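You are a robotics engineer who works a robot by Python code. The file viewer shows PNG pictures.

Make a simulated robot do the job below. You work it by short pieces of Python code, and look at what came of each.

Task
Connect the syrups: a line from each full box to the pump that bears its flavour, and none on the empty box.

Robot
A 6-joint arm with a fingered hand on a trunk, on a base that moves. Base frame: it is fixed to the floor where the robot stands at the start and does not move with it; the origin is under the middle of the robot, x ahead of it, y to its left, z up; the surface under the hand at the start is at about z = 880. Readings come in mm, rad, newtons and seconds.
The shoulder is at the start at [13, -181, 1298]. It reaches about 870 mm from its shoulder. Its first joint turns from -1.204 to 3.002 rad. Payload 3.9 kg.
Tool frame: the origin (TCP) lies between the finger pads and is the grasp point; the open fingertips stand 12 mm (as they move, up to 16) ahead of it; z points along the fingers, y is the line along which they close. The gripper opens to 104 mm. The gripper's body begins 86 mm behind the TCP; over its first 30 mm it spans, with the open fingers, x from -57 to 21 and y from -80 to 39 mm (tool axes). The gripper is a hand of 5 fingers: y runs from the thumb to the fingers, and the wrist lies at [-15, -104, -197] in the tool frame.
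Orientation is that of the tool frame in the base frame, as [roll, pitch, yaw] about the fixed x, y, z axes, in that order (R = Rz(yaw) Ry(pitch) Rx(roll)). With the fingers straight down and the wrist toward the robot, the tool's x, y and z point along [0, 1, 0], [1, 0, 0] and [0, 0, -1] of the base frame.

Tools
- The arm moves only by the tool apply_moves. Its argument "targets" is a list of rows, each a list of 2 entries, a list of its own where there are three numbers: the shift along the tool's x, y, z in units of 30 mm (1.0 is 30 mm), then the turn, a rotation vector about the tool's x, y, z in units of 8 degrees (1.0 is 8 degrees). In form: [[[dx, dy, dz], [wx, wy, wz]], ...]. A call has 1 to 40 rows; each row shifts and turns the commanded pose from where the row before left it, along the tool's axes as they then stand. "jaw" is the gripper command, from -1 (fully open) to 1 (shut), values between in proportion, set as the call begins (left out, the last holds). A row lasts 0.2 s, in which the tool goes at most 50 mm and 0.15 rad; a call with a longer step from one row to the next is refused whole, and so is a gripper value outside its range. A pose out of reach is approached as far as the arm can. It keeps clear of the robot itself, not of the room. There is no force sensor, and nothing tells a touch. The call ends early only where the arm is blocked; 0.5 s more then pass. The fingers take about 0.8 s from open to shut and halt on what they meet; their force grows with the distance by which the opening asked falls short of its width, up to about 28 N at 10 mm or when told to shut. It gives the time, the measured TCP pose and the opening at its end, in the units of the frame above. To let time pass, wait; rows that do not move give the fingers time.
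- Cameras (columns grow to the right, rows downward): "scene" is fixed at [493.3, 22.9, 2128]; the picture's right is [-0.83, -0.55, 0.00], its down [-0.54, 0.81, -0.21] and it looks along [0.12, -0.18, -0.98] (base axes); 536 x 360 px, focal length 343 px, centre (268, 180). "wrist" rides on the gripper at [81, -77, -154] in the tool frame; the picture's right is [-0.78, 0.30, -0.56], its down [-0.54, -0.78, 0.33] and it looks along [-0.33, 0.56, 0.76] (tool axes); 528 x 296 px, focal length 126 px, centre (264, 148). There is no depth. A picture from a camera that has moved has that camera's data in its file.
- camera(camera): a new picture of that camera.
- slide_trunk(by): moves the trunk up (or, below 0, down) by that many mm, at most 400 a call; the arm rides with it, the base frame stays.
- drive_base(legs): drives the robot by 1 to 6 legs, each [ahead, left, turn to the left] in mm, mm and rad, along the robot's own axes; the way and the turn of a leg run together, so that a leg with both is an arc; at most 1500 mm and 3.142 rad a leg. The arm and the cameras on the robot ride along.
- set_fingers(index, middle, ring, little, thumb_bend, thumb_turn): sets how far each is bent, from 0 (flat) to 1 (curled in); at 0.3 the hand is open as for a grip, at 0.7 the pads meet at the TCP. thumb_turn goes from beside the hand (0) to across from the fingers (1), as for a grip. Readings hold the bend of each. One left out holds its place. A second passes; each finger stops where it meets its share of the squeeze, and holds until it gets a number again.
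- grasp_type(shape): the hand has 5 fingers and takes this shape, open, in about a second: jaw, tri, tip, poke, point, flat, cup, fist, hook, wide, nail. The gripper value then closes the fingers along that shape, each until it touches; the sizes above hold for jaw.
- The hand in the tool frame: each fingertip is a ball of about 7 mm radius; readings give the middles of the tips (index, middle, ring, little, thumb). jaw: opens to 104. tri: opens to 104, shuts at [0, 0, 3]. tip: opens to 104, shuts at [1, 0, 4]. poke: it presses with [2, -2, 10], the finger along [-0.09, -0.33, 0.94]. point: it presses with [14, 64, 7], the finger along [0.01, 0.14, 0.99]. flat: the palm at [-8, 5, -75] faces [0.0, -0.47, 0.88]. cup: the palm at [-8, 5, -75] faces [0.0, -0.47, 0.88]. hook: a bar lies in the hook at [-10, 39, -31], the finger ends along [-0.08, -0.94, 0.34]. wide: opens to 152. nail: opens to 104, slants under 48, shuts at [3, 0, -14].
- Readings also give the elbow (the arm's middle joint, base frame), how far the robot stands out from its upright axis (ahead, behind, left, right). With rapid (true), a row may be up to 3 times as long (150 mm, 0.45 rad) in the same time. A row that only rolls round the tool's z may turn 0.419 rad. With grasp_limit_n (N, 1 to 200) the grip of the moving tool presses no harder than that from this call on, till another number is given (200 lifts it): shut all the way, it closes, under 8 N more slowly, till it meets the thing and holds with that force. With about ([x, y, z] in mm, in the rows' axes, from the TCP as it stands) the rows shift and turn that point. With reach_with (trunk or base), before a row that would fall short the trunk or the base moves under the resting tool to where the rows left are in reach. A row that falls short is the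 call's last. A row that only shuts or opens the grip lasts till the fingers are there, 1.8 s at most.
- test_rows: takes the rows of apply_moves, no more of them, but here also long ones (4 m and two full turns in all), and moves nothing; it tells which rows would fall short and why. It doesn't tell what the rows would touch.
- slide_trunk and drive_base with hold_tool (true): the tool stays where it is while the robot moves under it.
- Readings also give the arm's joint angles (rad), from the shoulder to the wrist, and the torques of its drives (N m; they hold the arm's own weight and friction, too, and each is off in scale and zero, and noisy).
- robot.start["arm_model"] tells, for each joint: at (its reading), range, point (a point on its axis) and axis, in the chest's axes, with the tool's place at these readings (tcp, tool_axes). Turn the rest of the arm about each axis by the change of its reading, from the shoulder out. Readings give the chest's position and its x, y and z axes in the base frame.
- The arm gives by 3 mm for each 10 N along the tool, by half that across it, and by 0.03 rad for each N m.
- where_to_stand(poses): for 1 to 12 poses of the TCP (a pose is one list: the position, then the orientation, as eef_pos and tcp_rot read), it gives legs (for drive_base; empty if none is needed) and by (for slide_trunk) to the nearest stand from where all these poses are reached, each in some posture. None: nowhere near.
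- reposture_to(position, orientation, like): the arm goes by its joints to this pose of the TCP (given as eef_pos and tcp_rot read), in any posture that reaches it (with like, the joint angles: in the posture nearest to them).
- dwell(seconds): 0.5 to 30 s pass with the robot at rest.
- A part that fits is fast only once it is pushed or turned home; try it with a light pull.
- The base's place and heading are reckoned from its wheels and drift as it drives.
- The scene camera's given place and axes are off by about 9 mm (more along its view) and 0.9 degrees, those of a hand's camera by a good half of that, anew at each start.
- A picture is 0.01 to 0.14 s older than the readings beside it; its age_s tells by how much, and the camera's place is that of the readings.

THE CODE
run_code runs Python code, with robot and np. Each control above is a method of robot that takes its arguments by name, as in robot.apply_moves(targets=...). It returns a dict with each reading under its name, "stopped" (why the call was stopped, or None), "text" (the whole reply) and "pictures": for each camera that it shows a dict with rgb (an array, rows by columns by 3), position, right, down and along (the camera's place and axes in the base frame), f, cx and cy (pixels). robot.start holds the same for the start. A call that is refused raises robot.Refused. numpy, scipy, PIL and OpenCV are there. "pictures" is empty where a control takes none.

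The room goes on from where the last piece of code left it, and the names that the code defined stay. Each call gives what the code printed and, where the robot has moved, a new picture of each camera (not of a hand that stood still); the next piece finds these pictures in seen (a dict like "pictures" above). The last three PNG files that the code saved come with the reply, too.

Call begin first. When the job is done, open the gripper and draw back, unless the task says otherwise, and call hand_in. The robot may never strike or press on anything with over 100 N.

Request:
begin()

```text
The code runs in /workdir/runs/start0.
time: 0.0
eef_pos: [393.0, -322.3, 1258.6]
tcp_rot: [-3.141, -0.001, 1.571]
grip_width: 103.5
shape: jaw
bend: [0.3, 0.3, 0.3, 0.3, 0.3, 0.97]
fingertips: [[6.1, 58.0, 2.8], [-10.8, 58.6, 3.4], [-28.5, 59.1, 0.2], [-43.5, 56.1, -19.0], [0.3, -58.0, 1.7]]
joint angles: [0.255, 2.126, 0.0, 2.375, 1.641, -0.904, 0.894]
joint torques: [8.16, 12.99, -0.44, -3.01, -1.45, 0.39, -0.01]
elbow: [-1.6, -463.7, 1473.1]
trunk travel left (down, up): [-400.0, 57.0]
robot x, y, heading: [-1.0, 0.1, -0.002]
stands out: [468.0, 284.0, 284.0, 549.0]
chest position: [-27.5, -4.5, 1297.9]
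chest axes: [[1.0, 0.0, -0.0096], [0.0, 1.0, 0.0035], [0.0096, -0.0035, 0.9999]]
at 0 s; pictures: scene, wrist
```

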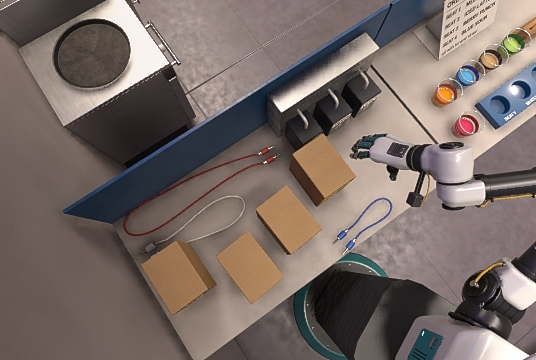

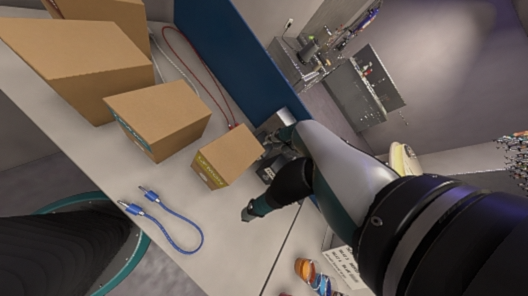

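```python
from PIL import Image
import cv2, pprint
s=robot.start
for k,v in s.items():
    if k not in('pictures','text'): print(k,v)
for n,p in s['pictures'].items():
    print(n,{k:v for k,v in p.items() if k!='rgb'})
def up(img,name,box=None,k=3):
    if box: img=img[box[1]:box[3],box[0]:box[2]]
    Image.fromarray(cv2.resize(np.ascontiguousarray(img),None,fx=k,fy=k,interpolation=cv2.INTER_CUBIC)).save(name)
up(s['pictures']['scene']['rgb'],'a.png',(100,20,440,350),4)
up(s['pictures']['wrist']['rgb'],'b.png',None,3)
```

```text
stopped None
time 0.0
eef_pos [393.0, -322.3, 1258.6]
tcp_rot [-3.141, -0.001, 1.571]
grip_width 103.5
shape jaw
bend [0.3, 0.3, 0.3, 0.3, 0.3, 0.97]
fingertips [[6.1, 58.0, 2.8], [-10.8, 58.6, 3.4], [-28.5, 59.1, 0.2], [-43.5, 56.1, -19.0], [0.3, -58.0, 1.7]]
joint angles [0.255, 2.126, 0.0, 2.375, 1.641, -0.904, 0.894]
joint torques [8.16, 12.99, -0.44, -3.01, -1.45, 0.39, -0.01]
elbow [-1.6, -463.7, 1473.1]
trunk travel left (down, up) [-400.0, 57.0]
robot x, y, heading [-1.0, 0.1, -0.002]
stands out [468.0, 284.0, 284.0, 549.0]
chest position [-27.5, -4.5, 1297.9]
chest axes [[1.0, 0.0, -0.0096], [0.0, 1.0, 0.0035], [0.0096, -0.0035, 0.9999]]
arm_model {'at': [0.25482, 2.12546, 0.0, 2.37487, 1.64009, -0.90338, 0.89431], 'range': [[-1.15192, 2.96706], [-0.40143, 2.56563], [0.0, 0.0], [0.03491, 2.51327], [-2.86234, 2.86234], [-2.00713, 2.00713], [-3.00197, 3.00197]], 'point': [[40.1, -107.1, 1.4], [40.1, -176.8, 1.7], [27.0, -261.0, 52.6], [25.1, -457.5, 178.9], [117.6, -415.7, 176.1], [313.8, -328.2, 165.6], [347.3, -328.4, 122.0]], 'axis': [[0.0, -1.0, 0.0035], [-0.9677, -0.0008, -0.2519], [0.0, 0.0, 0.0], [-0.2142, 0.5295, 0.8208], [0.767, 0.6115, -0.1944], [0.6183, -0.6232, 0.4789], [0.6096, -0.0044, -0.7927]], 'slides': [False, False, False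, False, False, False, False], 'tcp': [420.2, -314.3, -30.7], 'tool_axes': [[-0.0002, 1.0, -0.0057], [1.0, 0.0002, 0.0098], [0.0098, -0.0057, -0.9999]]}
scene {'position': array([ 493.3,   22.9, 2128. ]), 'right': array([-0.8326, -0.5539,  0.    ]), 'down': array([-0.5411,  0.8134, -0.2137]), 'along': array([ 0.1184, -0.1779, -0.9769]), 'f': 343.3, 'cx': 268.0, 'cy': 180.0, 'age_s': 0.134}
wrist {'position': array([ 316.4, -242.8, 1412.5]), 'right': array([ 0.2964, -0.7758,  0.5571]), 'down': array([-0.7766, -0.5353, -0.3322]), 'along': array([ 0.556 , -0.3341, -0.7611]), 'f': 126.0, 'cx': 264.0, 'cy': 148.0, 'age_s': 0.134}
at 0 s; pictures: a.png, b.png
```

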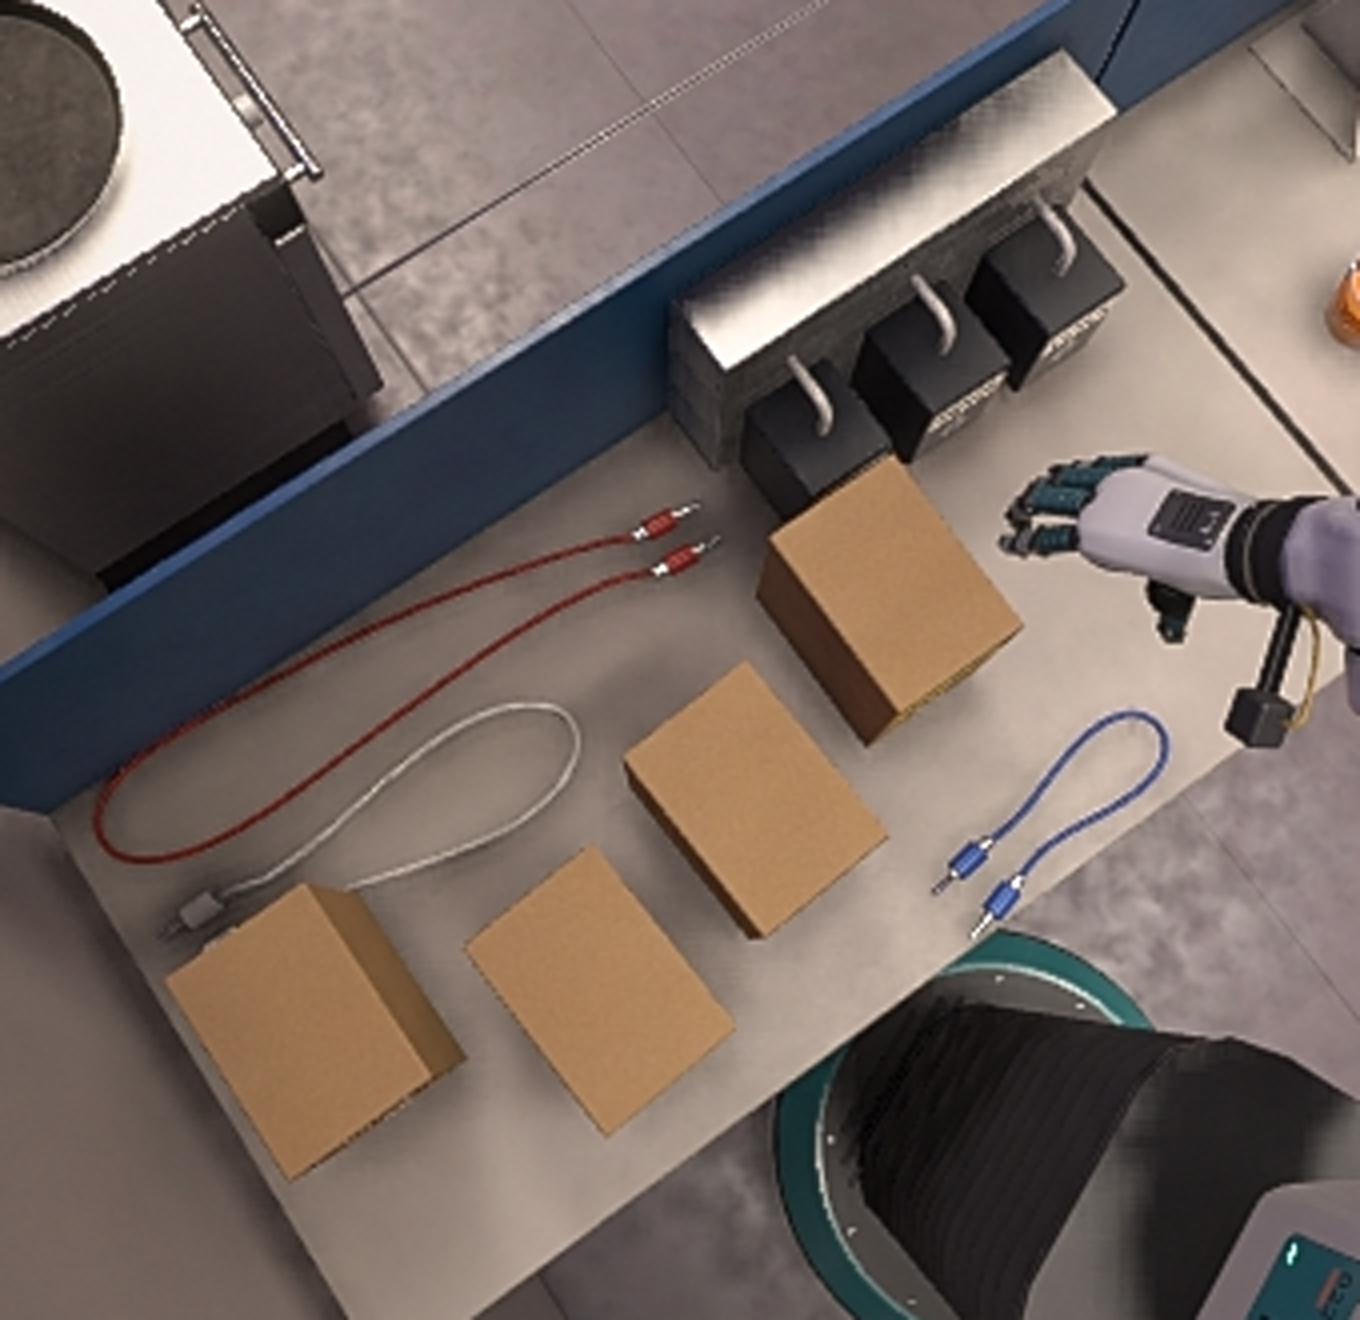

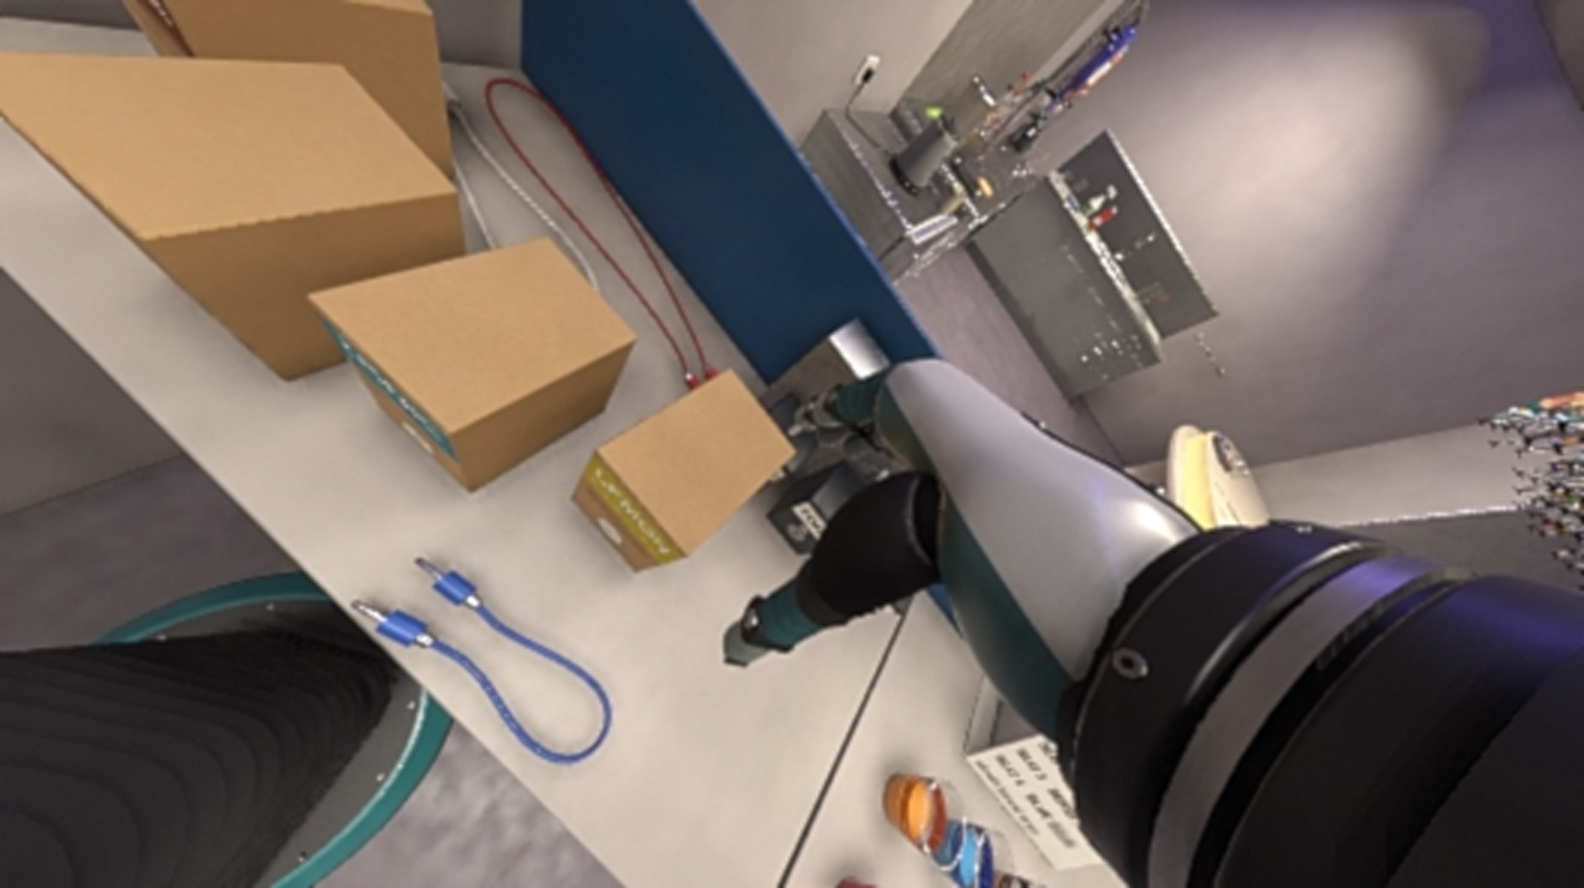

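```python
from scipy.spatial.transform import Rotation as Rot
np.set_printoptions(precision=1,suppress=True,linewidth=150)
def ray(p,u,v):
    d=p['along']+p['right']*(u-p['cx'])/p['f']+p['down']*(v-p['cy'])/p['f']
    return np.array(p['position'],float),d/np.linalg.norm(d)
def onz(p,u,v,z):
    o,d=ray(p,u,v); return o+d*(z-o[2])/d[2]
def proj(p,X):
    X=np.asarray(X,float)-p['position']
    z=X@p['along']
    return np.stack([p['cx']+p['f']*(X@p['right'])/z,p['cy']+p['f']*(X@p['down'])/z],-1)
def tri(obs):
    A=np.zeros((3,3));b=np.zeros(3)
    for p,u,v in obs:
        o,d=ray(p,u,v);M=np.eye(3)-np.outer(d,d);A+=M;b+=M@o
    X=np.linalg.solve(A,b)
    return X,[np.round(proj(p,X)-[u,v],1) for p,u,v in obs]
S0=s['pictures']['scene'];W0=s['pictures']['wrist']
def sc(x,y): return (100+(x+.5)/4-.5,20+(y+.5)/4-.5)
def w3(x,y): return ((x+.5)/3-.5,(y+.5)/3-.5)
for n,(x,y) in dict(blue1=(968,860),blue1tip=(935,890),blue2=(1000,900),blue2tip=(975,935),red1=(658,523),red1tip=(700,505),red2=(680,560),red2tip=(718,540),wh1=(200,910),wh1tip=(165,935),edge1=(480,1315),edge2=(1240,745),cornerL=(50,815),leftedge=(350,1315),box1bot=(868,745),box1bot2=(757,598),box2bot=(752,938),box4bot=(465,1058),wall=(668,408),pumpb=(715,468),pump2=(905,460),pump3=(1015,392)).items():
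    print(n,onz(S0,*sc(x,y),880))
print(tri([(S0,*sc(893,715)),(W0,*w3(598,452))]))
print(tri([(S0,*sc(1022,627)),(W0,*w3(688,555))]))
print(tri([(S0,*sc(772,540)),(W0,*w3(730,370))]))
print(tri([(S0,*sc(892,456)),(W0,*w3(795,452))]))
print(tri([(S0,*sc(762,937)),(W0,*w3(308,297))]))
print(tri([(S0,*sc(888,836)),(W0,*w3(448,432))]))
print(tri([(S0,*sc(746,660)),(W0,*w3(635,340))]))
print(tri([(S0,*sc(625,762)),(W0,*w3(548,238))]))
print(tri([(S0,*sc(735,1027)),(W0,*w3(148,238))]))
print(tri([(S0,*sc(590,846)),(W0,*w3(457,193))]))
print(tri([(S0,*sc(968,860)),(W0,*w3(453,587))]))
print(tri([(S0,*sc(1000,900)),(W0,*w3(400,627))]))
```

```text
blue1 [ 312.7 -183.6  880. ]
blue1tip [ 323.6 -144.5  880. ]
blue2 [ 270.7 -169.1  880. ]
blue2tip [ 273.5 -130.5  880. ]
red1 [ 720.5 -292.   880. ]
red1tip [ 697.2 -329.   880. ]
red2 [ 683.  -273.2  880. ]
red2tip [ 663.9 -309.5  880. ]
wh1 [860.5 233.8 880. ]
wh1tip [872.9 268.3 880. ]
edge1 [459.1 368.  880. ]
edge2 [ 159.2 -410.8  880. ]
cornerL [1025.5  242.2  880. ]
leftedge [550.  428.5 880. ]
box1bot [ 442.6 -222.2  880. ]
box1bot2 [ 602.5 -282.4  880. ]
box2bot [437.1 -18.5 880. ]
box4bot [590.  206.1 880. ]
wall [ 776.9 -393.7  880. ]
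pumpb [ 705.6 -367.8  880. ]
pump2 [ 558.5 -475.4  880. ]
pump3 [ 506.1 -593.7  880. ]
(array([ 447.2, -221.6, 1053.4]), [array([-0. , -0.8]), array([-1.1,  0. ])])
(array([ 399.1, -333.2, 1072.4]), [array([ 0.2, -0.5]), array([-0.7, -0.2])])
(array([ 602.2, -284.1, 1070.8]), [array([ 0.1, -0.4]), array([-0.4, -0.1])])
(array([ 559. , -397.3, 1070.8]), [array([ 0.2, -0.3]), array([-0.3, -0.1])])
(array([ 440. ,  -17.4, 1064.6]), [array([-0.1, -0.1]), array([-0.4,  0. ])])
(array([ 401.1, -134.7, 1067.8]), [array([-0.1, -0.3]), array([-0.6,  0.1])])
(array([ 566. , -189.6, 1065.4]), [array([-0. ,  0.1]), array([0.1, 0. ])])
(array([ 601.9,  -72.1, 1069.6]), [array([-0.1, -1. ]), array([-1.3, -0.2])])
(array([ 422.4,   48.4, 1066.3]), [array([-0.3, -0.5]), array([-1.7,  0.1])])
(array([ 587.6,   -2.5, 1064.7]), [array([-0.1, -0.5]), array([-0.7, -0.1])])
(array([ 315.1, -181.7,  893. ]), [array([-0.1, -0.1]), array([-0.2,  0.1])])
(array([ 272.3, -167.8,  888.6]), [array([-0., -0.]), array([-0.,  0.])])
at 0 s; pictures: none, as the robot has not moved
```

```python
import time
ang=np.radians(-21.1)
U=np.array([np.cos(ang),np.sin(ang),0]);V=np.array([-np.sin(ang),np.cos(ang),0]);Z=np.array([0,0,1.])
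TB=np.stack([U,V,Z],1)
def T(u,v,z): return TB@np.array([u,v,z],float)
def t_(X): return np.asarray(X,float)@TB
last=dict(s)
def pose(r=None):
    r=r or last
    return np.array(r['eef_pos'],float),Rot.from_euler('xyz',r['tcp_rot']).as_matrix()
def Rtool(tilt=0,yaw=0,roll=0):
    # plug axis (forward) = U turned by yaw; tool x forward/up, z down/forward, y right; roll about forward axis
    t=np.radians(tilt)
    x=np.array([np.cos(t),0,np.sin(t)]);z=np.array([np.sin(t),0,-np.cos(t)]);y=np.cross(z,x)
    return TB@Rot.from_euler('z',yaw,degrees=True).as_matrix()@Rot.from_euler('x',roll,degrees=True).as_matrix()@np.stack([x,y,z],1)
def mkrows(wps,p0=None,R0=None,step=30,astep=0.12):
    if p0 is None: p0,R0=pose()
    rows=[]
    for p1,R1 in wps:
        p1=np.asarray(p1,float)
        rv=Rot.from_matrix(R0.T@R1).as_rotvec()
        n=max(1,int(np.ceil(max(np.linalg.norm(p1-p0)/step,np.linalg.norm(rv)/astep))))
        R=R0.copy()
        for i in range(n):
            rows.append([list(map(float,R.T@(p1-p0)/n/30)),list(map(float,np.degrees(rv/n)/8))])
            R=R@Rot.from_rotvec(rv/n).as_matrix()
        p0,R0=p1,R1
    return rows
def show(r):
    p,R=pose(r)
    print('t',r['time'],'stopped',r['stopped'],'T',t_(p),'w',r['grip_width'],'q',r['joint angles'],'elbowT',t_(r['elbow']))
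def upd(r):
    global last
    last=r; show(r); return r
AM=s['arm_model']
def fk(q):
    Rr=np.eye(3);tt=np.zeros(3);pts=[]
    for i in range(7):
        a=np.array(AM['axis'][i]);p=np.array(AM['point'][i])
        pts.append(Rr@p+tt)
        if np.linalg.norm(a)<.5: continue
        Ri=Rot.from_rotvec(a/np.linalg.norm(a)*(q[i]-AM['at'][i])).as_matrix()
        tt=tt+Rr@(p-Ri@p);Rr=Rr@Ri
    return Rr@np.array(AM['tcp'])+tt,Rr@np.array(AM['tool_axes']).T,np.array(pts)
C=np.array(s['chest axes']).T;c0=np.array(s['chest position'])
p,R,pts=fk(s['joint angles']);print(C@p+c0);print(np.round(C@R,3));print(pose()[1])
for tl,yw in [(0,90),(30,60),(30,30),(30,0),(45,0)]:
    rows=mkrows([(T(400,-200,1200),Rtool(tl,yw))])
    print(tl,yw,robot.test_rows(targets=rows)['text'])
print(t_(pose()[0]))
```

```text
[ 392.2 -318.8 1262. ]
[[-0.  1. -0.]
 [ 1. -0. -0.]
 [-0. -0. -1.]]
[[-0.  1. -0.]
 [ 1.  0.  0.]
 [ 0. -0. -1.]]
0 90 would fall short: row 2, 3, 4 (row 2: joint 3 at its end (1 is at the shoulder); short by 22.0 mm and 0.07 rad; the last pose is in reach with the trunk moved by -100.0 mm; with reach_with the robot looks for a place from which the rows are in reach)
fingertips at the last pose, as now bent (base frame): [[357.0, -345.0, 1199.0], [352.0, -361.0, 1198.0], [346.0, -377.0, 1202.0], [339.0, -390.0, 1221.0], [246.0, -308.0, 1200.0]]
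30 60 would fall short: row 2, 3, 4, 5, 6, 7, 8, 9 (row 2: the arm can't take that pose from this posture; short by 8.0 mm and 0.052 rad; the last pose is in reach with the trunk moved by -200.0 mm; with reach_with the robot looks for a place from which the rows are in reach)
fingertips at the last pose, as now bent (base frame): [[343.0, -370.0, 1202.0], [332.0, -380.0, 1193.0], [319.0, -391.0, 1188.0], [301.0, -403.0, 1197.0], [265.0, -283.0, 1200.0]]
30 30 would fall short: row 3, 4, 5, 6, 7, 8, 9, 10, 11, 12, 13 (row 3: joint 3 at its end (1 is at the shoulder); short by 6.0 mm and 0.087 rad; the last pose is in reach with the trunk moved by -50.0 mm; with reach_with the robot looks for a place from which the rows are in reach)
fingertips at the last pose, as now bent (base frame): [[317.0, -386.0, 1202.0], [303.0, -389.0, 1193.0], [286.0, -392.0, 1188.0], [264.0, -393.0, 1197.0], [293.0, -271.0, 1200.0]]
30 0 would fall short: row 3, 4, 5, 6, 7, 8, 9, 10, 11, 12, 13, 14, 15, 16, 17 (row 3: joint 3 at its end (1 is at the shoulder); short by 3.0 mm and 0.035 rad; no clear posture reaches the last pose from here; it does with the base -71.0 mm ahead and 71.0 to the left; it does with the tool turned by [0.209, -0.087, 0.14] rad about the base axes; with reach_with the robot looks for a place from which the rows are in reach)
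fingertips at the last pose, as now bent (base frame): [[286.0, -386.0, 1202.0], [273.0, -382.0, 1193.0], [257.0, -376.0, 1188.0], [237.0, -366.0, 1197.0], [323.0, -275.0, 1200.0]]
45 0 would fall short: row 3, 4, 5, 6, 7, 8, 9, 10, 11, 12, 13, 14, 15, 16, 17, 18 (row 3: joint 3 at its end (1 is at the shoulder); short by 4.0 mm and 0.052 rad; no clear posture reaches the last pose from here; it does with the base -100.0 mm ahead and 0.0 to the left; it does with the tool turned by [-0.105, 0.436, -0.262] rad about the base axes; with reach_with the robot looks for a place from which the rows are in reach)
fingertips at the last pose, as now bent (base frame): [[286.0, -386.0, 1204.0], [275.0, -383.0, 1191.0], [261.0, -377.0, 1182.0], [240.0, -367.0, 1185.0], [324.0, -275.0, 1201.0]]
[ 482.7 -159.2 1258.6]
at 0 s; pictures: scene, wrist
```

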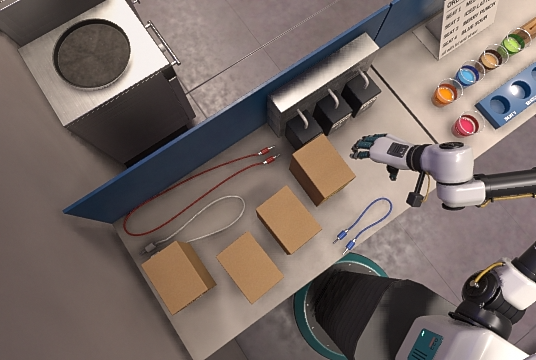

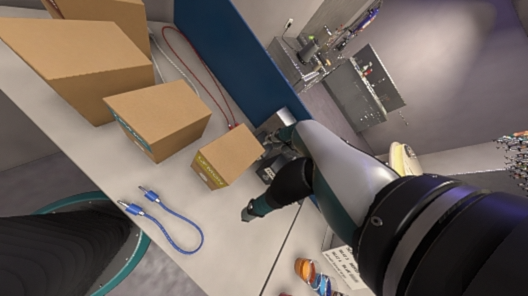

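```python
d=-250*U
r=upd(robot.drive_base(legs=[[float(d[0]),float(d[1]),0],[0,0,float(ang)]]))
print(r['text'])
```

```text
t 3.2 stopped None T [ 140.  -323.  1257.6] w 103.6 q [0.258, 2.119, 0.0, 2.375, 1.639, -0.908, 0.894] elbowT [-250.8 -465.2 1474.5]
time: 3.2
eef_pos: [14.3, -351.7, 1257.6]
tcp_rot: [3.14, -0.004, 1.206]
grip_width: 103.6
shape: jaw
bend: [0.3, 0.3, 0.3, 0.3, 0.3, 0.97]
fingertips: [[6.1, 58.0, 2.8], [-10.8, 58.6, 3.4], [-28.5, 59.1, 0.2], [-43.5, 56.1, -19.0], [0.3, -58.0, 1.7]]
joint angles: [0.258, 2.119, 0.0, 2.375, 1.639, -0.908, 0.894]
joint torques: [7.48, 13.46, -0.39, -3.26, -1.37, 0.31, -0.05]
elbow: [-401.4, -343.7, 1474.5]
trunk travel left (down, up): [-400.0, 57.0]
robot x, y, heading: [-230.3, 92.3, -0.364]
stands out: [468.0, 315.0, 287.0, 550.0]
chest position: [-261.7, 96.3, 1296.5]
chest axes: [[0.9336, -0.3583, -0.0099], [0.3583, 0.9336, 0.0034], [0.008, -0.0067, 0.9999]]
at 3 s; pictures: scene, wrist
```

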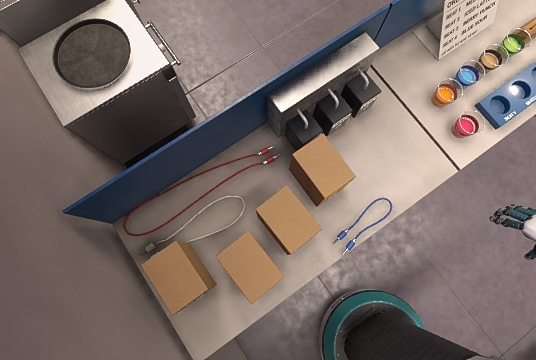

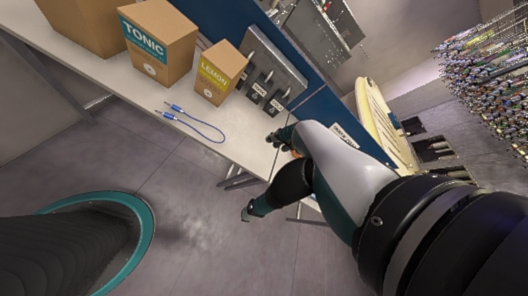

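```python
S1=seen['scene'];W1=seen['wrist']
up(W1['rgb'],'b.png',(20,0,320,170),5)
from scipy.optimize import least_squares
LO=np.array([a[0] for a in AM['range']]);HI=np.array([a[1] for a in AM['range']]);IDX=[0,1,3,4,5,6]
def chest(r=None):
    r=r or last
    return np.array(r['chest position'],float),np.array(r['chest axes']).T
def ik(p,R,q0=None,ch=None):
    c,Cm=ch or chest()
    pl=Cm.T@(p-c);Rl=Cm.T@R
    q0=np.array(last['joint angles'] if q0 is None else q0,float)
    def f(x):
        q=np.zeros(7);q[IDX]=x
        a,b,_=fk(q)
        return np.r_[a-pl,300*Rot.from_matrix(b@Rl.T).as_rotvec()]
    o=least_squares(f,np.clip(q0[IDX],LO[IDX]+1e-4,HI[IDX]-1e-4),bounds=(LO[IDX],HI[IDX]),max_nfev=60)
    q=np.zeros(7);q[IDX]=o.x
    return q,np.linalg.norm(o.fun),(fk(q)[2]@Cm.T+c)
for P,tl,yw in [((300,-250,1100),45,0),((300,-250,1100),45,30),((300,-250,1100),60,30),((300,-250,1100),30,0),((450,-250,930),30,0),((330,-50,900),30,0),((650,-300,930),30,0),((330,100,930),30,0)]:
    q,e,pts=ik(T(*P),Rtool(tl,yw))
    print(P,tl,yw,np.round(q,2).tolist(),round(e,1),'elbow',t_(pts[3]),'wrist',t_(pts[5]))
```

```text
(300, -250, 1100) 45 0 [-0.4, 1.93, 0.0, 2.4, 0.48, -1.14, 3.0] 157.6 elbow [-164.2 -491.2 1390.7] wrist [  56.9 -298.7 1279.6]
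(300, -250, 1100) 45 30 [-0.52, 2.09, 0.0, 2.27, 0.28, -0.78, 3.0] 78.4 elbow [-129.2 -468.5 1423.3] wrist [  83.5 -301.1 1267.3]
(300, -250, 1100) 60 30 [-0.51, 1.71, 0.0, 2.3, -0.04, -0.81, 3.0] 93.0 elbow [-189.6 -508.9 1321.5] wrist [  41.2 -321.2 1232.5]
(300, -250, 1100) 30 0 [-0.52, 2.57, 0.0, 2.17, 1.09, -0.72, 3.0] 126.1 elbow [ -70.8 -361.  1520.7] wrist [ 151.1 -282.6 1309.9]
(450, -250, 930) 30 0 [-1.02, 2.57, 0.0, 1.62, 1.0, -0.3, 3.0] 221.9 elbow [  15.9 -360.9 1413.2] wrist [ 236.  -368.4 1186.9]
(330, -50, 900) 30 0 [-0.83, 2.57, 0.0, 2.05, 0.99, -0.35, 3.0] 324.5 elbow [ -11.4 -360.9 1460.2] wrist [ 164.5 -295.2 1206.4]
(650, -300, 930) 30 0 [-1.15, 2.57, 0.0, 1.27, 0.99, -0.1, 3.0] 312.1 elbow [  28.6 -360.8 1380.1] wrist [ 280.1 -423.  1199.7]
(330, 100, 930) 30 0 [-0.68, 2.57, 0.0, 2.21, 0.97, -0.29, 3.0] 425.8 elbow [ -37.3 -360.9 1491.3] wrist [ 136.4 -268.5 1244.5]
at 3 s; pictures: b.png
```

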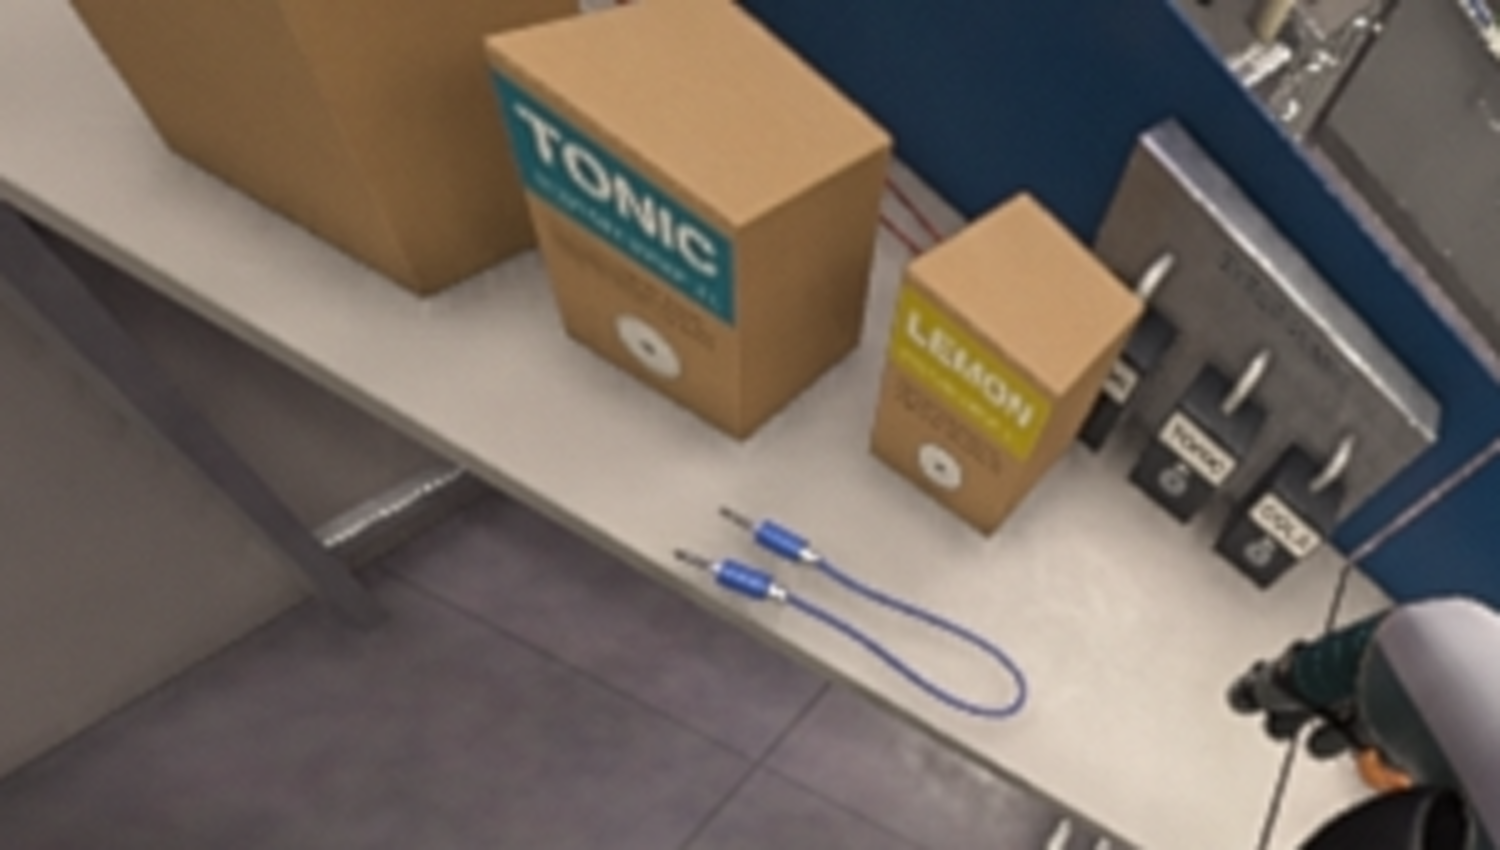

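```python
rng=np.random.default_rng(0)
def ikall(p,R,ch=None,n=14):
    sols=[]
    for i in range(n):
        q0=rng.uniform(LO,HI)
        q,e,pts=ik(p,R,q0,ch)
        if e<2 and not any(np.abs(q-a[0]).max()<.05 for a in sols): sols.append((q,pts))
    return sols
for P,tl,yw in [((300,-250,1100),45,0),((450,-250,930),30,0),((330,-50,900),30,0),((330,-50,900),30,90),((330,-50,900),0,90),((330,-50,900),0,0)]:
    print(P,tl,yw)
    for q,pts in ikall(T(*P),Rtool(tl,yw)):
        print('   ',np.round(q,2).tolist(),'elbow',t_(pts[3]),'wrist',t_(pts[5]))
```

```text
(300, -250, 1100) 45 0
    [0.47, -0.3, 0.0, 1.83, -0.94, -1.46, 1.56] elbow [ -71.4  -81.9 1027.6] wrist [ 150.  -145.6 1228.9]
    [0.45, 0.07, 0.0, 2.13, 2.55, 1.76, -1.67] elbow [ -69.3 -204.5 1012.1] wrist [ 150.  -145.5 1228.9]
(450, -250, 930) 30 0
    [0.89, -0.13, 0.0, 0.59, -0.86, -1.16, 2.07] elbow [  32.8 -137.6 1110.2] wrist [ 338.5 -145.6 1093.4]
    [0.85, 0.03, 0.0, 0.94, 2.49, 1.31, -1.39] elbow [  27.3 -189.2 1097.8] wrist [ 338.5 -145.5 1093.3]
(330, -50, 900) 30 0
(330, -50, 900) 30 90
    [0.43, -0.2, 0.0, 1.49, 0.24, -1.22, 0.2] elbow [ -79.1 -116.4 1012.8] wrist [ 225.6 -161.6 1063.3]
(330, -50, 900) 0 90
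(330, -50, 900) 0 0
    [0.93, -0.33, 0.0, 0.72, 2.3, 1.8, -1.43] elbow [  29.6  -74.3 1132.4] wrist [ 315.1   54.5 1097.2]
at 3 s; pictures: none, as the robot has not moved
```

```python
def w5(x,y): return (20+(x+.5)/5-.5,(y+.5)/5-.5)
up(S1['rgb'],'a.png',(255,25,395,215),8)
for n,a,b in [('lemon TFL',(893,715),(908,267)),('lemon TFR',(1022,627),(1062,395)),('lemon TBL',(772,540),(1026,193)),('lemon TBR',(892,456),(1143,302)),('tonic TFL',(762,937),(487,40)),('tonic TFR',(888,836),(740,228)),('tonic TBR',(746,660),(891,142)),('rack FL',(722,368),(1142,137)),('rack FR',(1117,112),(1437,437)),('p3 TFR',(1125,283),(1325,530)),('p2 TFR',(1010,362),(1243,460)),('p2 pipe',(946,348),(1230,407)),('p3 pipe',(1065,268),(1320,485)),('blue1',(968,860),(782,540)),('blue2',(1000,900),(743,578))]:
    X,e=tri([(S1,*sc(*a)),(W1,*w5(*b))]);print(n,t_(X),e)
for n,b in dict(lemBL=(872,452),lemBR=(990,537),tonBL=(568,333),tonBR=(742,440),tonBB=(860,347),b3=(423,295),b3L=(170,148),p1=(1097,452),p2L=(1130,483),p2=(1187,522),p3L=(1215,547),p3=(1263,590)).items():
    print(n,t_(onz(W1,*w5(*b),880)))
```

```text
lemon TFL [ 495.   -41.4 1071.6] [array([ 0.2, -0.4]), array([-0.5, -0.1])]
lemon TFR [ 491.7 -165.5 1074.9] [array([ 0.1, -0.3]), array([-0.3, -0. ])]
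lemon TBL [ 661.8  -45.1 1076.7] [array([-0.1,  0.2]), array([0.2, 0.1])]
lemon TBR [ 662.3 -164.5 1077.4] [array([-0.3,  0.4]), array([0.4, 0.1])]
tonic TFL [ 416.7  142.5 1072.9] [array([-0. , -0.1]), array([-0.1, -0. ])]
tonic TFR [ 422.4   19.2 1072.7] [array([ 0. , -0.2]), array([-0.3, -0.1])]
tonic TBR [ 594.6   29.2 1072.1] [array([-0.2,  0.5]), array([0.5, 0.2])]
rack FL [ 787.7  -83.3 1122. ] [array([-0.5,  0.7]), array([0.6, 0.2])]
rack FR [ 782.2 -476.1 1128.8] [array([-0.1,  0. ]), array([0.1, 0. ])]
p3 TFR [ 683.7 -445.  1017.3] [array([-1.2,  1.1]), array([0.9, 0.2])]
p2 TFR [ 685.2 -323.3 1011.4] [array([-0.4,  0.4]), array([0.3, 0.1])]
p2 pipe [ 725.1 -281.4 1022.6] [array([-0.3,  0.3]), array([0.3, 0.1])]
p3 pipe [ 723.4 -410.1 1027.8] [array([-0.2,  0.2]), array([0.2, 0. ])]
blue1 [359.1 -54.1 900.5] [array([-0. ,  0.1]), array([0.1, 0. ])]
blue2 [315.  -55.8 899. ] [array([-0. ,  0.2]), array([0.3, 0. ])]
lemBL [500.3 -40.3 880. ]
lemBR [ 499.9 -161.9  880. ]
tonBL [422.  149.1 880. ]
tonBR [430.   27.1 880. ]
tonBB [598.5  33.8 880. ]
b3 [381.3 206.4 880. ]
b3L [371.7 328.5 880. ]
p1 [ 699.6 -190.5  880. ]
p2L [ 694.  -240.3  880. ]
p2 [ 704.9 -321.8  880. ]
p3L [ 701.9 -368.   880. ]
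p3 [ 696.1 -451.   880. ]
at 3 s; pictures: a.png
```

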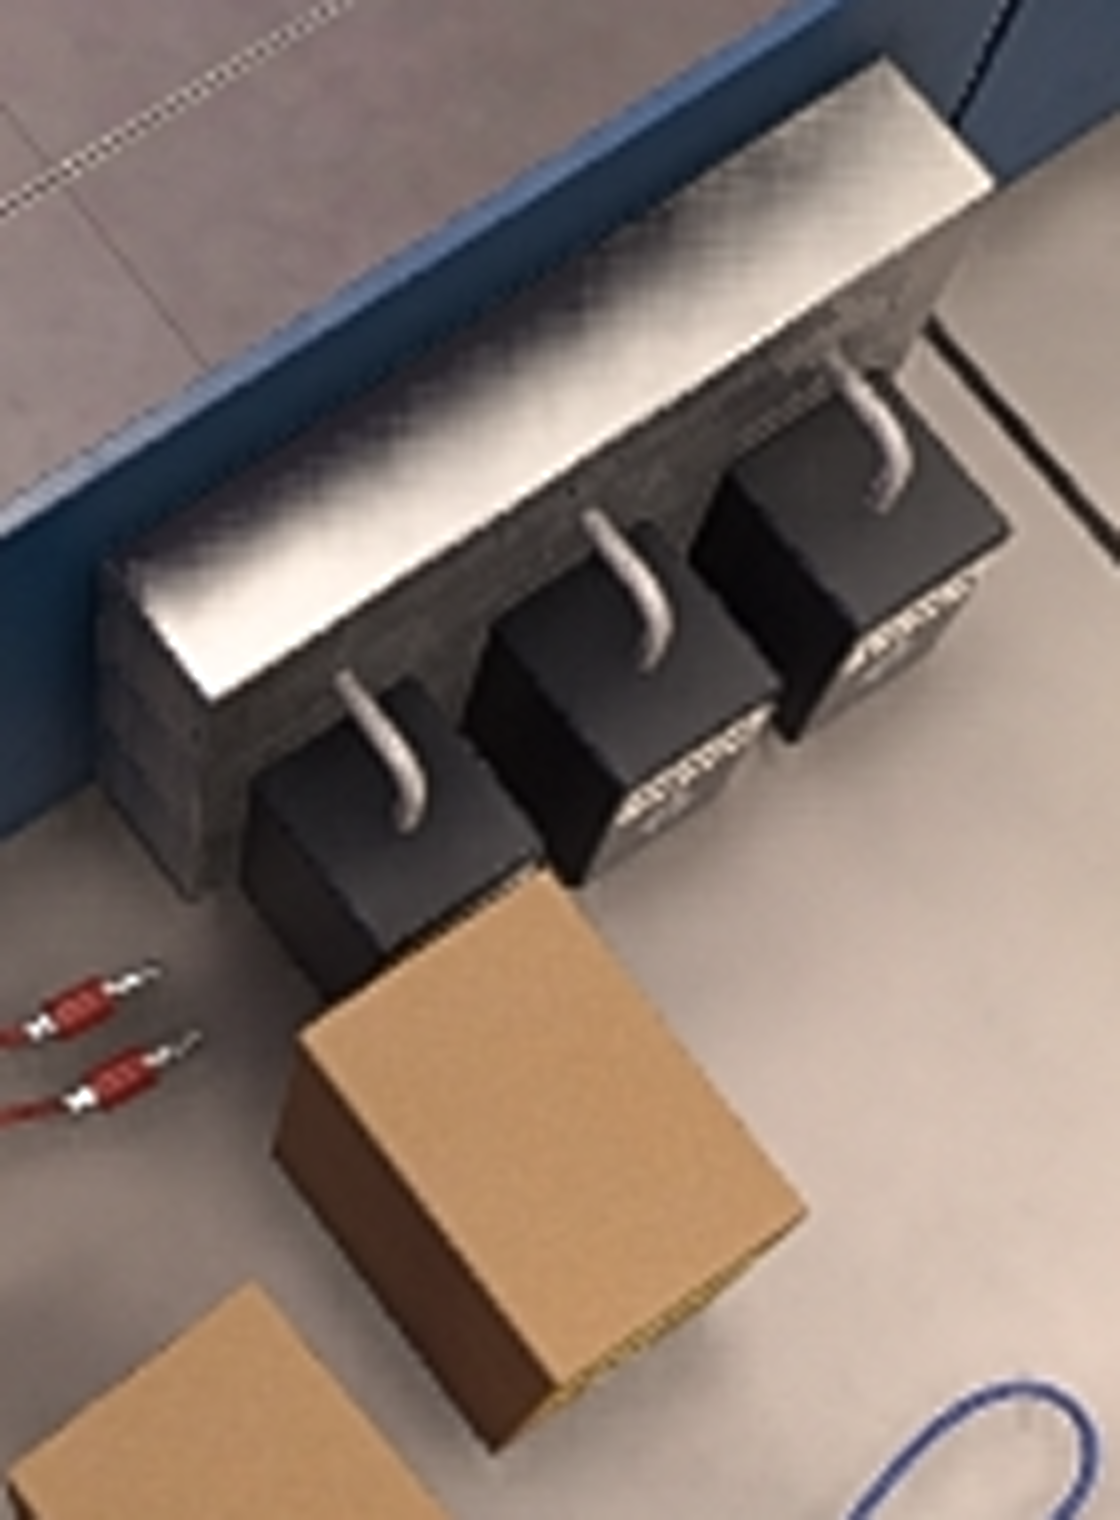

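```python
def mv(wps,step=30,astep=0.12,test=True,**kw):
    rows=mkrows(wps,step=step,astep=astep)
    if test:
        t=robot.test_rows(targets=rows[:40])['text']
        if 'would fall short' in t:
            print('NOT MOVED:',t); return None
    for i in range(0,len(rows),40):
        r=upd(robot.apply_moves(targets=rows[i:i+40],**kw))
        if r['stopped']: break
    return r
r=upd(robot.drive_base(legs=[[0,200,0]]))
r=upd(robot.slide_trunk(by=-100))
print(r['text'])
p,R=pose()
R1=Rot.from_euler('z',25,degrees=True).as_matrix()@R
r=mv([(T(260,30,1160),R1)])
if r: up(r['pictures']['wrist']['rgb'],'b.png',None,3)
```

```text
t 5.5 stopped None T [ 140.9 -125.5 1258.8] w 103.6 q [0.257, 2.119, 0.0, 2.374, 1.639, -0.908, 0.894] elbowT [-249.6 -265.  1470.3]
t 7.3 stopped None T [ 140.4 -125.2 1159.7] w 103.6 q [0.408, 1.984, 0.0, 2.414, 1.607, -1.066, 0.897] elbowT [-241.2 -289.4 1331.1]
time: 7.3
eef_pos: [85.9, -167.3, 1159.7]
tcp_rot: [3.139, -0.002, 1.206]
grip_width: 103.6
shape: jaw
bend: [0.3, 0.3, 0.3, 0.3, 0.3, 0.97]
fingertips: [[6.1, 58.0, 2.8], [-10.8, 58.6, 3.4], [-28.5, 59.1, 0.2], [-43.5, 56.1, -19.0], [0.3, -58.0, 1.7]]
joint angles: [0.408, 1.984, 0.0, 2.414, 1.607, -1.066, 0.897]
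joint torques: [6.85, 12.82, -0.44, -2.72, -1.6, 0.28, 0.03]
elbow: [-329.2, -183.2, 1331.1]
trunk travel left (down, up): [-300.0, 157.0]
robot x, y, heading: [-162.6, 274.2, -0.366]
stands out: [468.0, 315.0, 287.0, 569.0]
chest position: [-178.1, 275.2, 1197.8]
chest axes: [[0.9318, -0.3573, -0.064], [0.3583, 0.9336, 0.0033], [0.0586, -0.0261, 0.9979]]
NOT MOVED: would fall short: row 3, 4, 5, 6, 7 (row 3: joint 2 at its end (1 is at the shoulder); short by 25.0 mm and 0.052 rad; the last pose is in reach with the trunk moved by 100.0 mm; with reach_with the robot looks for a place from which the rows are in reach)
fingertips at the last pose, as now bent (base frame): [[312.0, -55.0, 1158.0], [315.0, -71.0, 1156.0], [316.0, -88.0, 1160.0], [315.0, -104.0, 1179.0], [196.0, -69.0, 1159.0]]
at 7 s; pictures: scene, wrist
```

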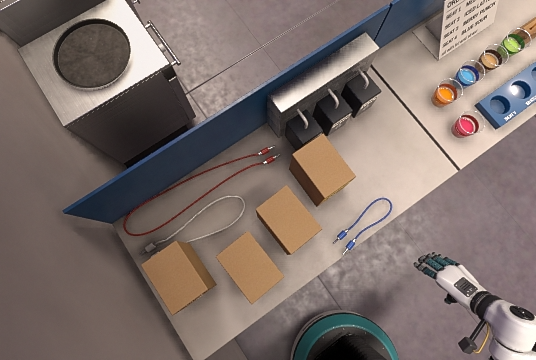

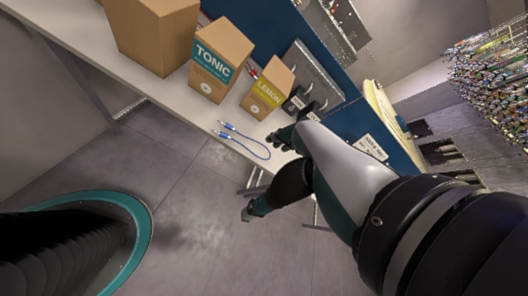

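```python
W2=seen['wrist']
r=upd(robot.drive_base(legs=[[0,0,0.75]]))
W3=robot.camera(camera='wrist')['pictures']['wrist']
up(W3['rgb'],'b.png',(60,0,380,200),5)
```

```text
t 9.8 stopped None T [ 254.3  226.1 1159. ] w 103.6 q [0.407, 1.983, 0.0, 2.414, 1.606, -1.066, 0.897] elbowT [  83.5 -150.5 1334.6]
at 10 s; pictures: scene, wrist, b.png
```

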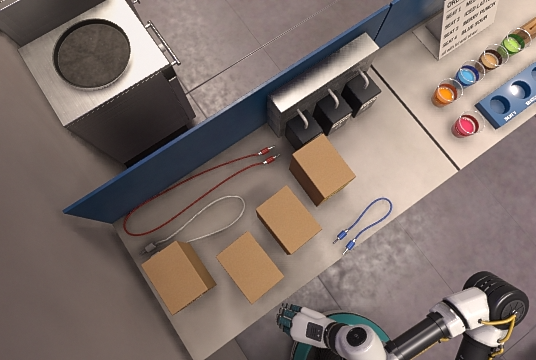

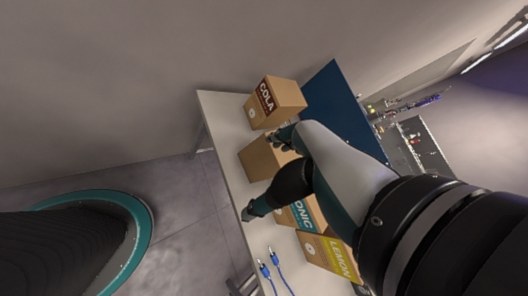

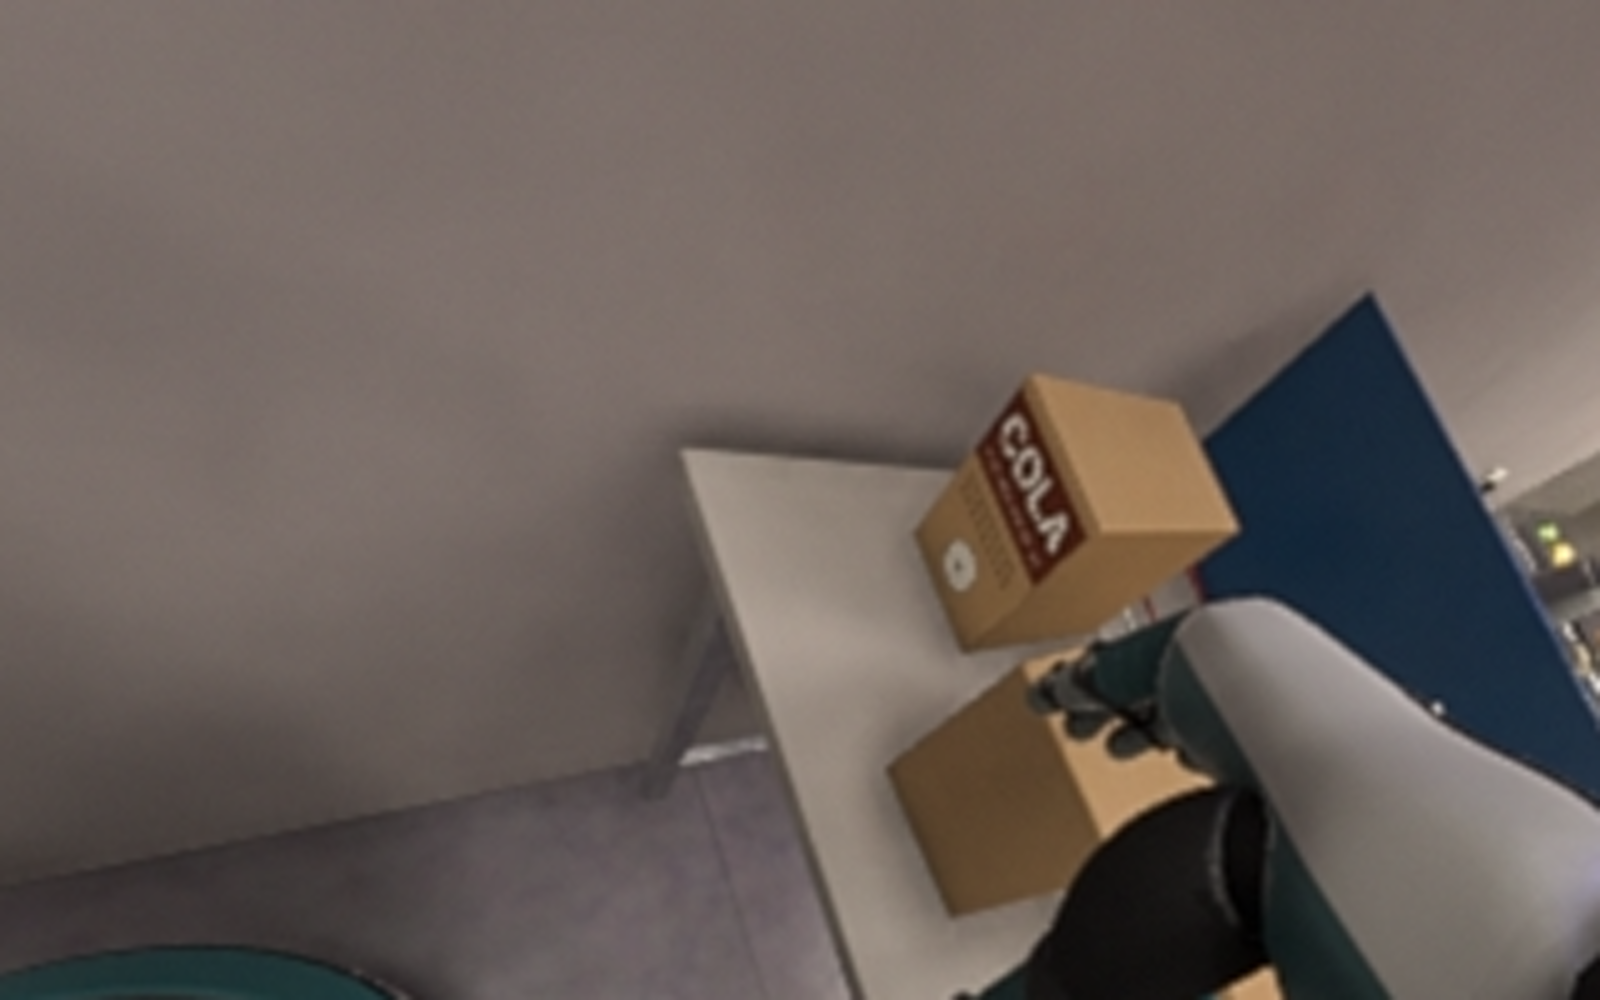

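```python
def base_T(r=None):
    r=r or last
    x,y,h=r['robot x, y, heading']
    b=t_([x,y,0]);return b[0],b[1],np.degrees(h-ang)
def drive_to(u,v,hdeg=None,**kw):
    x,y,h=last['robot x, y, heading']
    d=T(u,v,0)[:2]-[x,y]
    c,sn=np.cos(h),np.sin(h)
    legs=[]
    if np.linalg.norm(d)>2: legs.append([float(c*d[0]+sn*d[1]),float(-sn*d[0]+c*d[1]),0])
    if hdeg is not None and abs(np.radians(hdeg)+ang-h)>0.01: legs.append([0,0,float(np.radians(hdeg)+ang-h)])
    r=upd(robot.drive_base(legs=legs,**kw));print('base',np.round(base_T(),1));return r
print(base_T())
upd(robot.slide_trunk(by=100))
drive_to(-60,200)
for P,yw in [((760,230,1200),110),((760,230,1200),133),((760,230,1200),150),((780,230,1170),133)]:
    print(P,yw,robot.test_rows(targets=mkrows([(T(*P),Rtool(0,yw))]))['text'])
```

```text
(np.float64(-251.01021457061162), np.float64(195.22636138906935), np.float64(42.471325758379706))
t 11.6 stopped None T [ 255.2  226.6 1257.4] w 103.6 q [0.251, 2.103, 0.0, 2.379, 1.62, -0.916, 0.902] elbowT [  64.3 -147.4 1470.1]
t 13.8 stopped None T [ 442.6  233.2 1259.9] w 103.6 q [0.253, 2.11, 0.0, 2.379, 1.625, -0.913, 0.902] elbowT [ 251.5 -135.4 1473.4]
base [-64.4 204.6  42.7]
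(760, 230, 1200) 110 would fall short: row 10, 11 (row 10: joint 2 at its end (1 is at the shoulder); short by 20.0 mm and 0.017 rad; another posture of the arm reaches the last pose; with reach_with the robot looks for a place from which the rows are in reach)
fingertips at the last pose, as now bent (base frame): [[851.0, -53.0, 1198.0], [851.0, -70.0, 1197.0], [851.0, -87.0, 1201.0], [849.0, -102.0, 1220.0], [734.0, -56.0, 1199.0]]
(760, 230, 1200) 133 would fall short: row 9, 10, 11 (row 9: joint 2, 4 at its end (1 is at the shoulder); short by 11.0 mm and 0.0 rad; another posture of the arm reaches the last pose; with reach_with the robot looks for a place from which the rows are in reach)
fingertips at the last pose, as now bent (base frame): [[844.0, -31.0, 1198.0], [851.0, -46.0, 1197.0], [858.0, -62.0, 1201.0], [861.0, -76.0, 1220.0], [738.0, -80.0, 1199.0]]
(760, 230, 1200) 150 would fall short: row 8, 9, 10, 11 (row 8: joint 4 at its end (1 is at the shoulder); short by 27.0 mm and 0.035 rad; no clear posture reaches the last pose from here; it does with the base 100.0 mm ahead and 0.0 to the left; it does with the tool turned by [-0.052, -0.524, 0.0] rad about the base axes; with reach_with the robot looks for a place from which the rows are in reach)
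fingertips at the last pose, as now bent (base frame): [[834.0, -16.0, 1198.0], [846.0, -29.0, 1197.0], [856.0, -42.0, 1201.0], [864.0, -55.0, 1220.0], [747.0, -94.0, 1199.0]]
(780, 230, 1170) 133 would fall short: row 9, 10, 11, 12 (row 9: joint 2, 4 at its end (1 is at the shoulder); short by 6.0 mm and 0.0 rad; no clear posture reaches the last pose from here; it does with the base 100.0 mm ahead and 0.0 to the left; it does with the tool turned by [-0.105, -0.244, 0.0] rad about the base axes; with reach_with the robot looks for a place from which the rows are in reach)
fingertips at the last pose, as now bent (base frame): [[863.0, -38.0, 1167.0], [870.0, -53.0, 1166.0], [877.0, -69.0, 1170.0], [880.0, -83.0, 1189.0], [757.0, -87.0, 1168.0]]
at 14 s; pictures: scene, wrist
```

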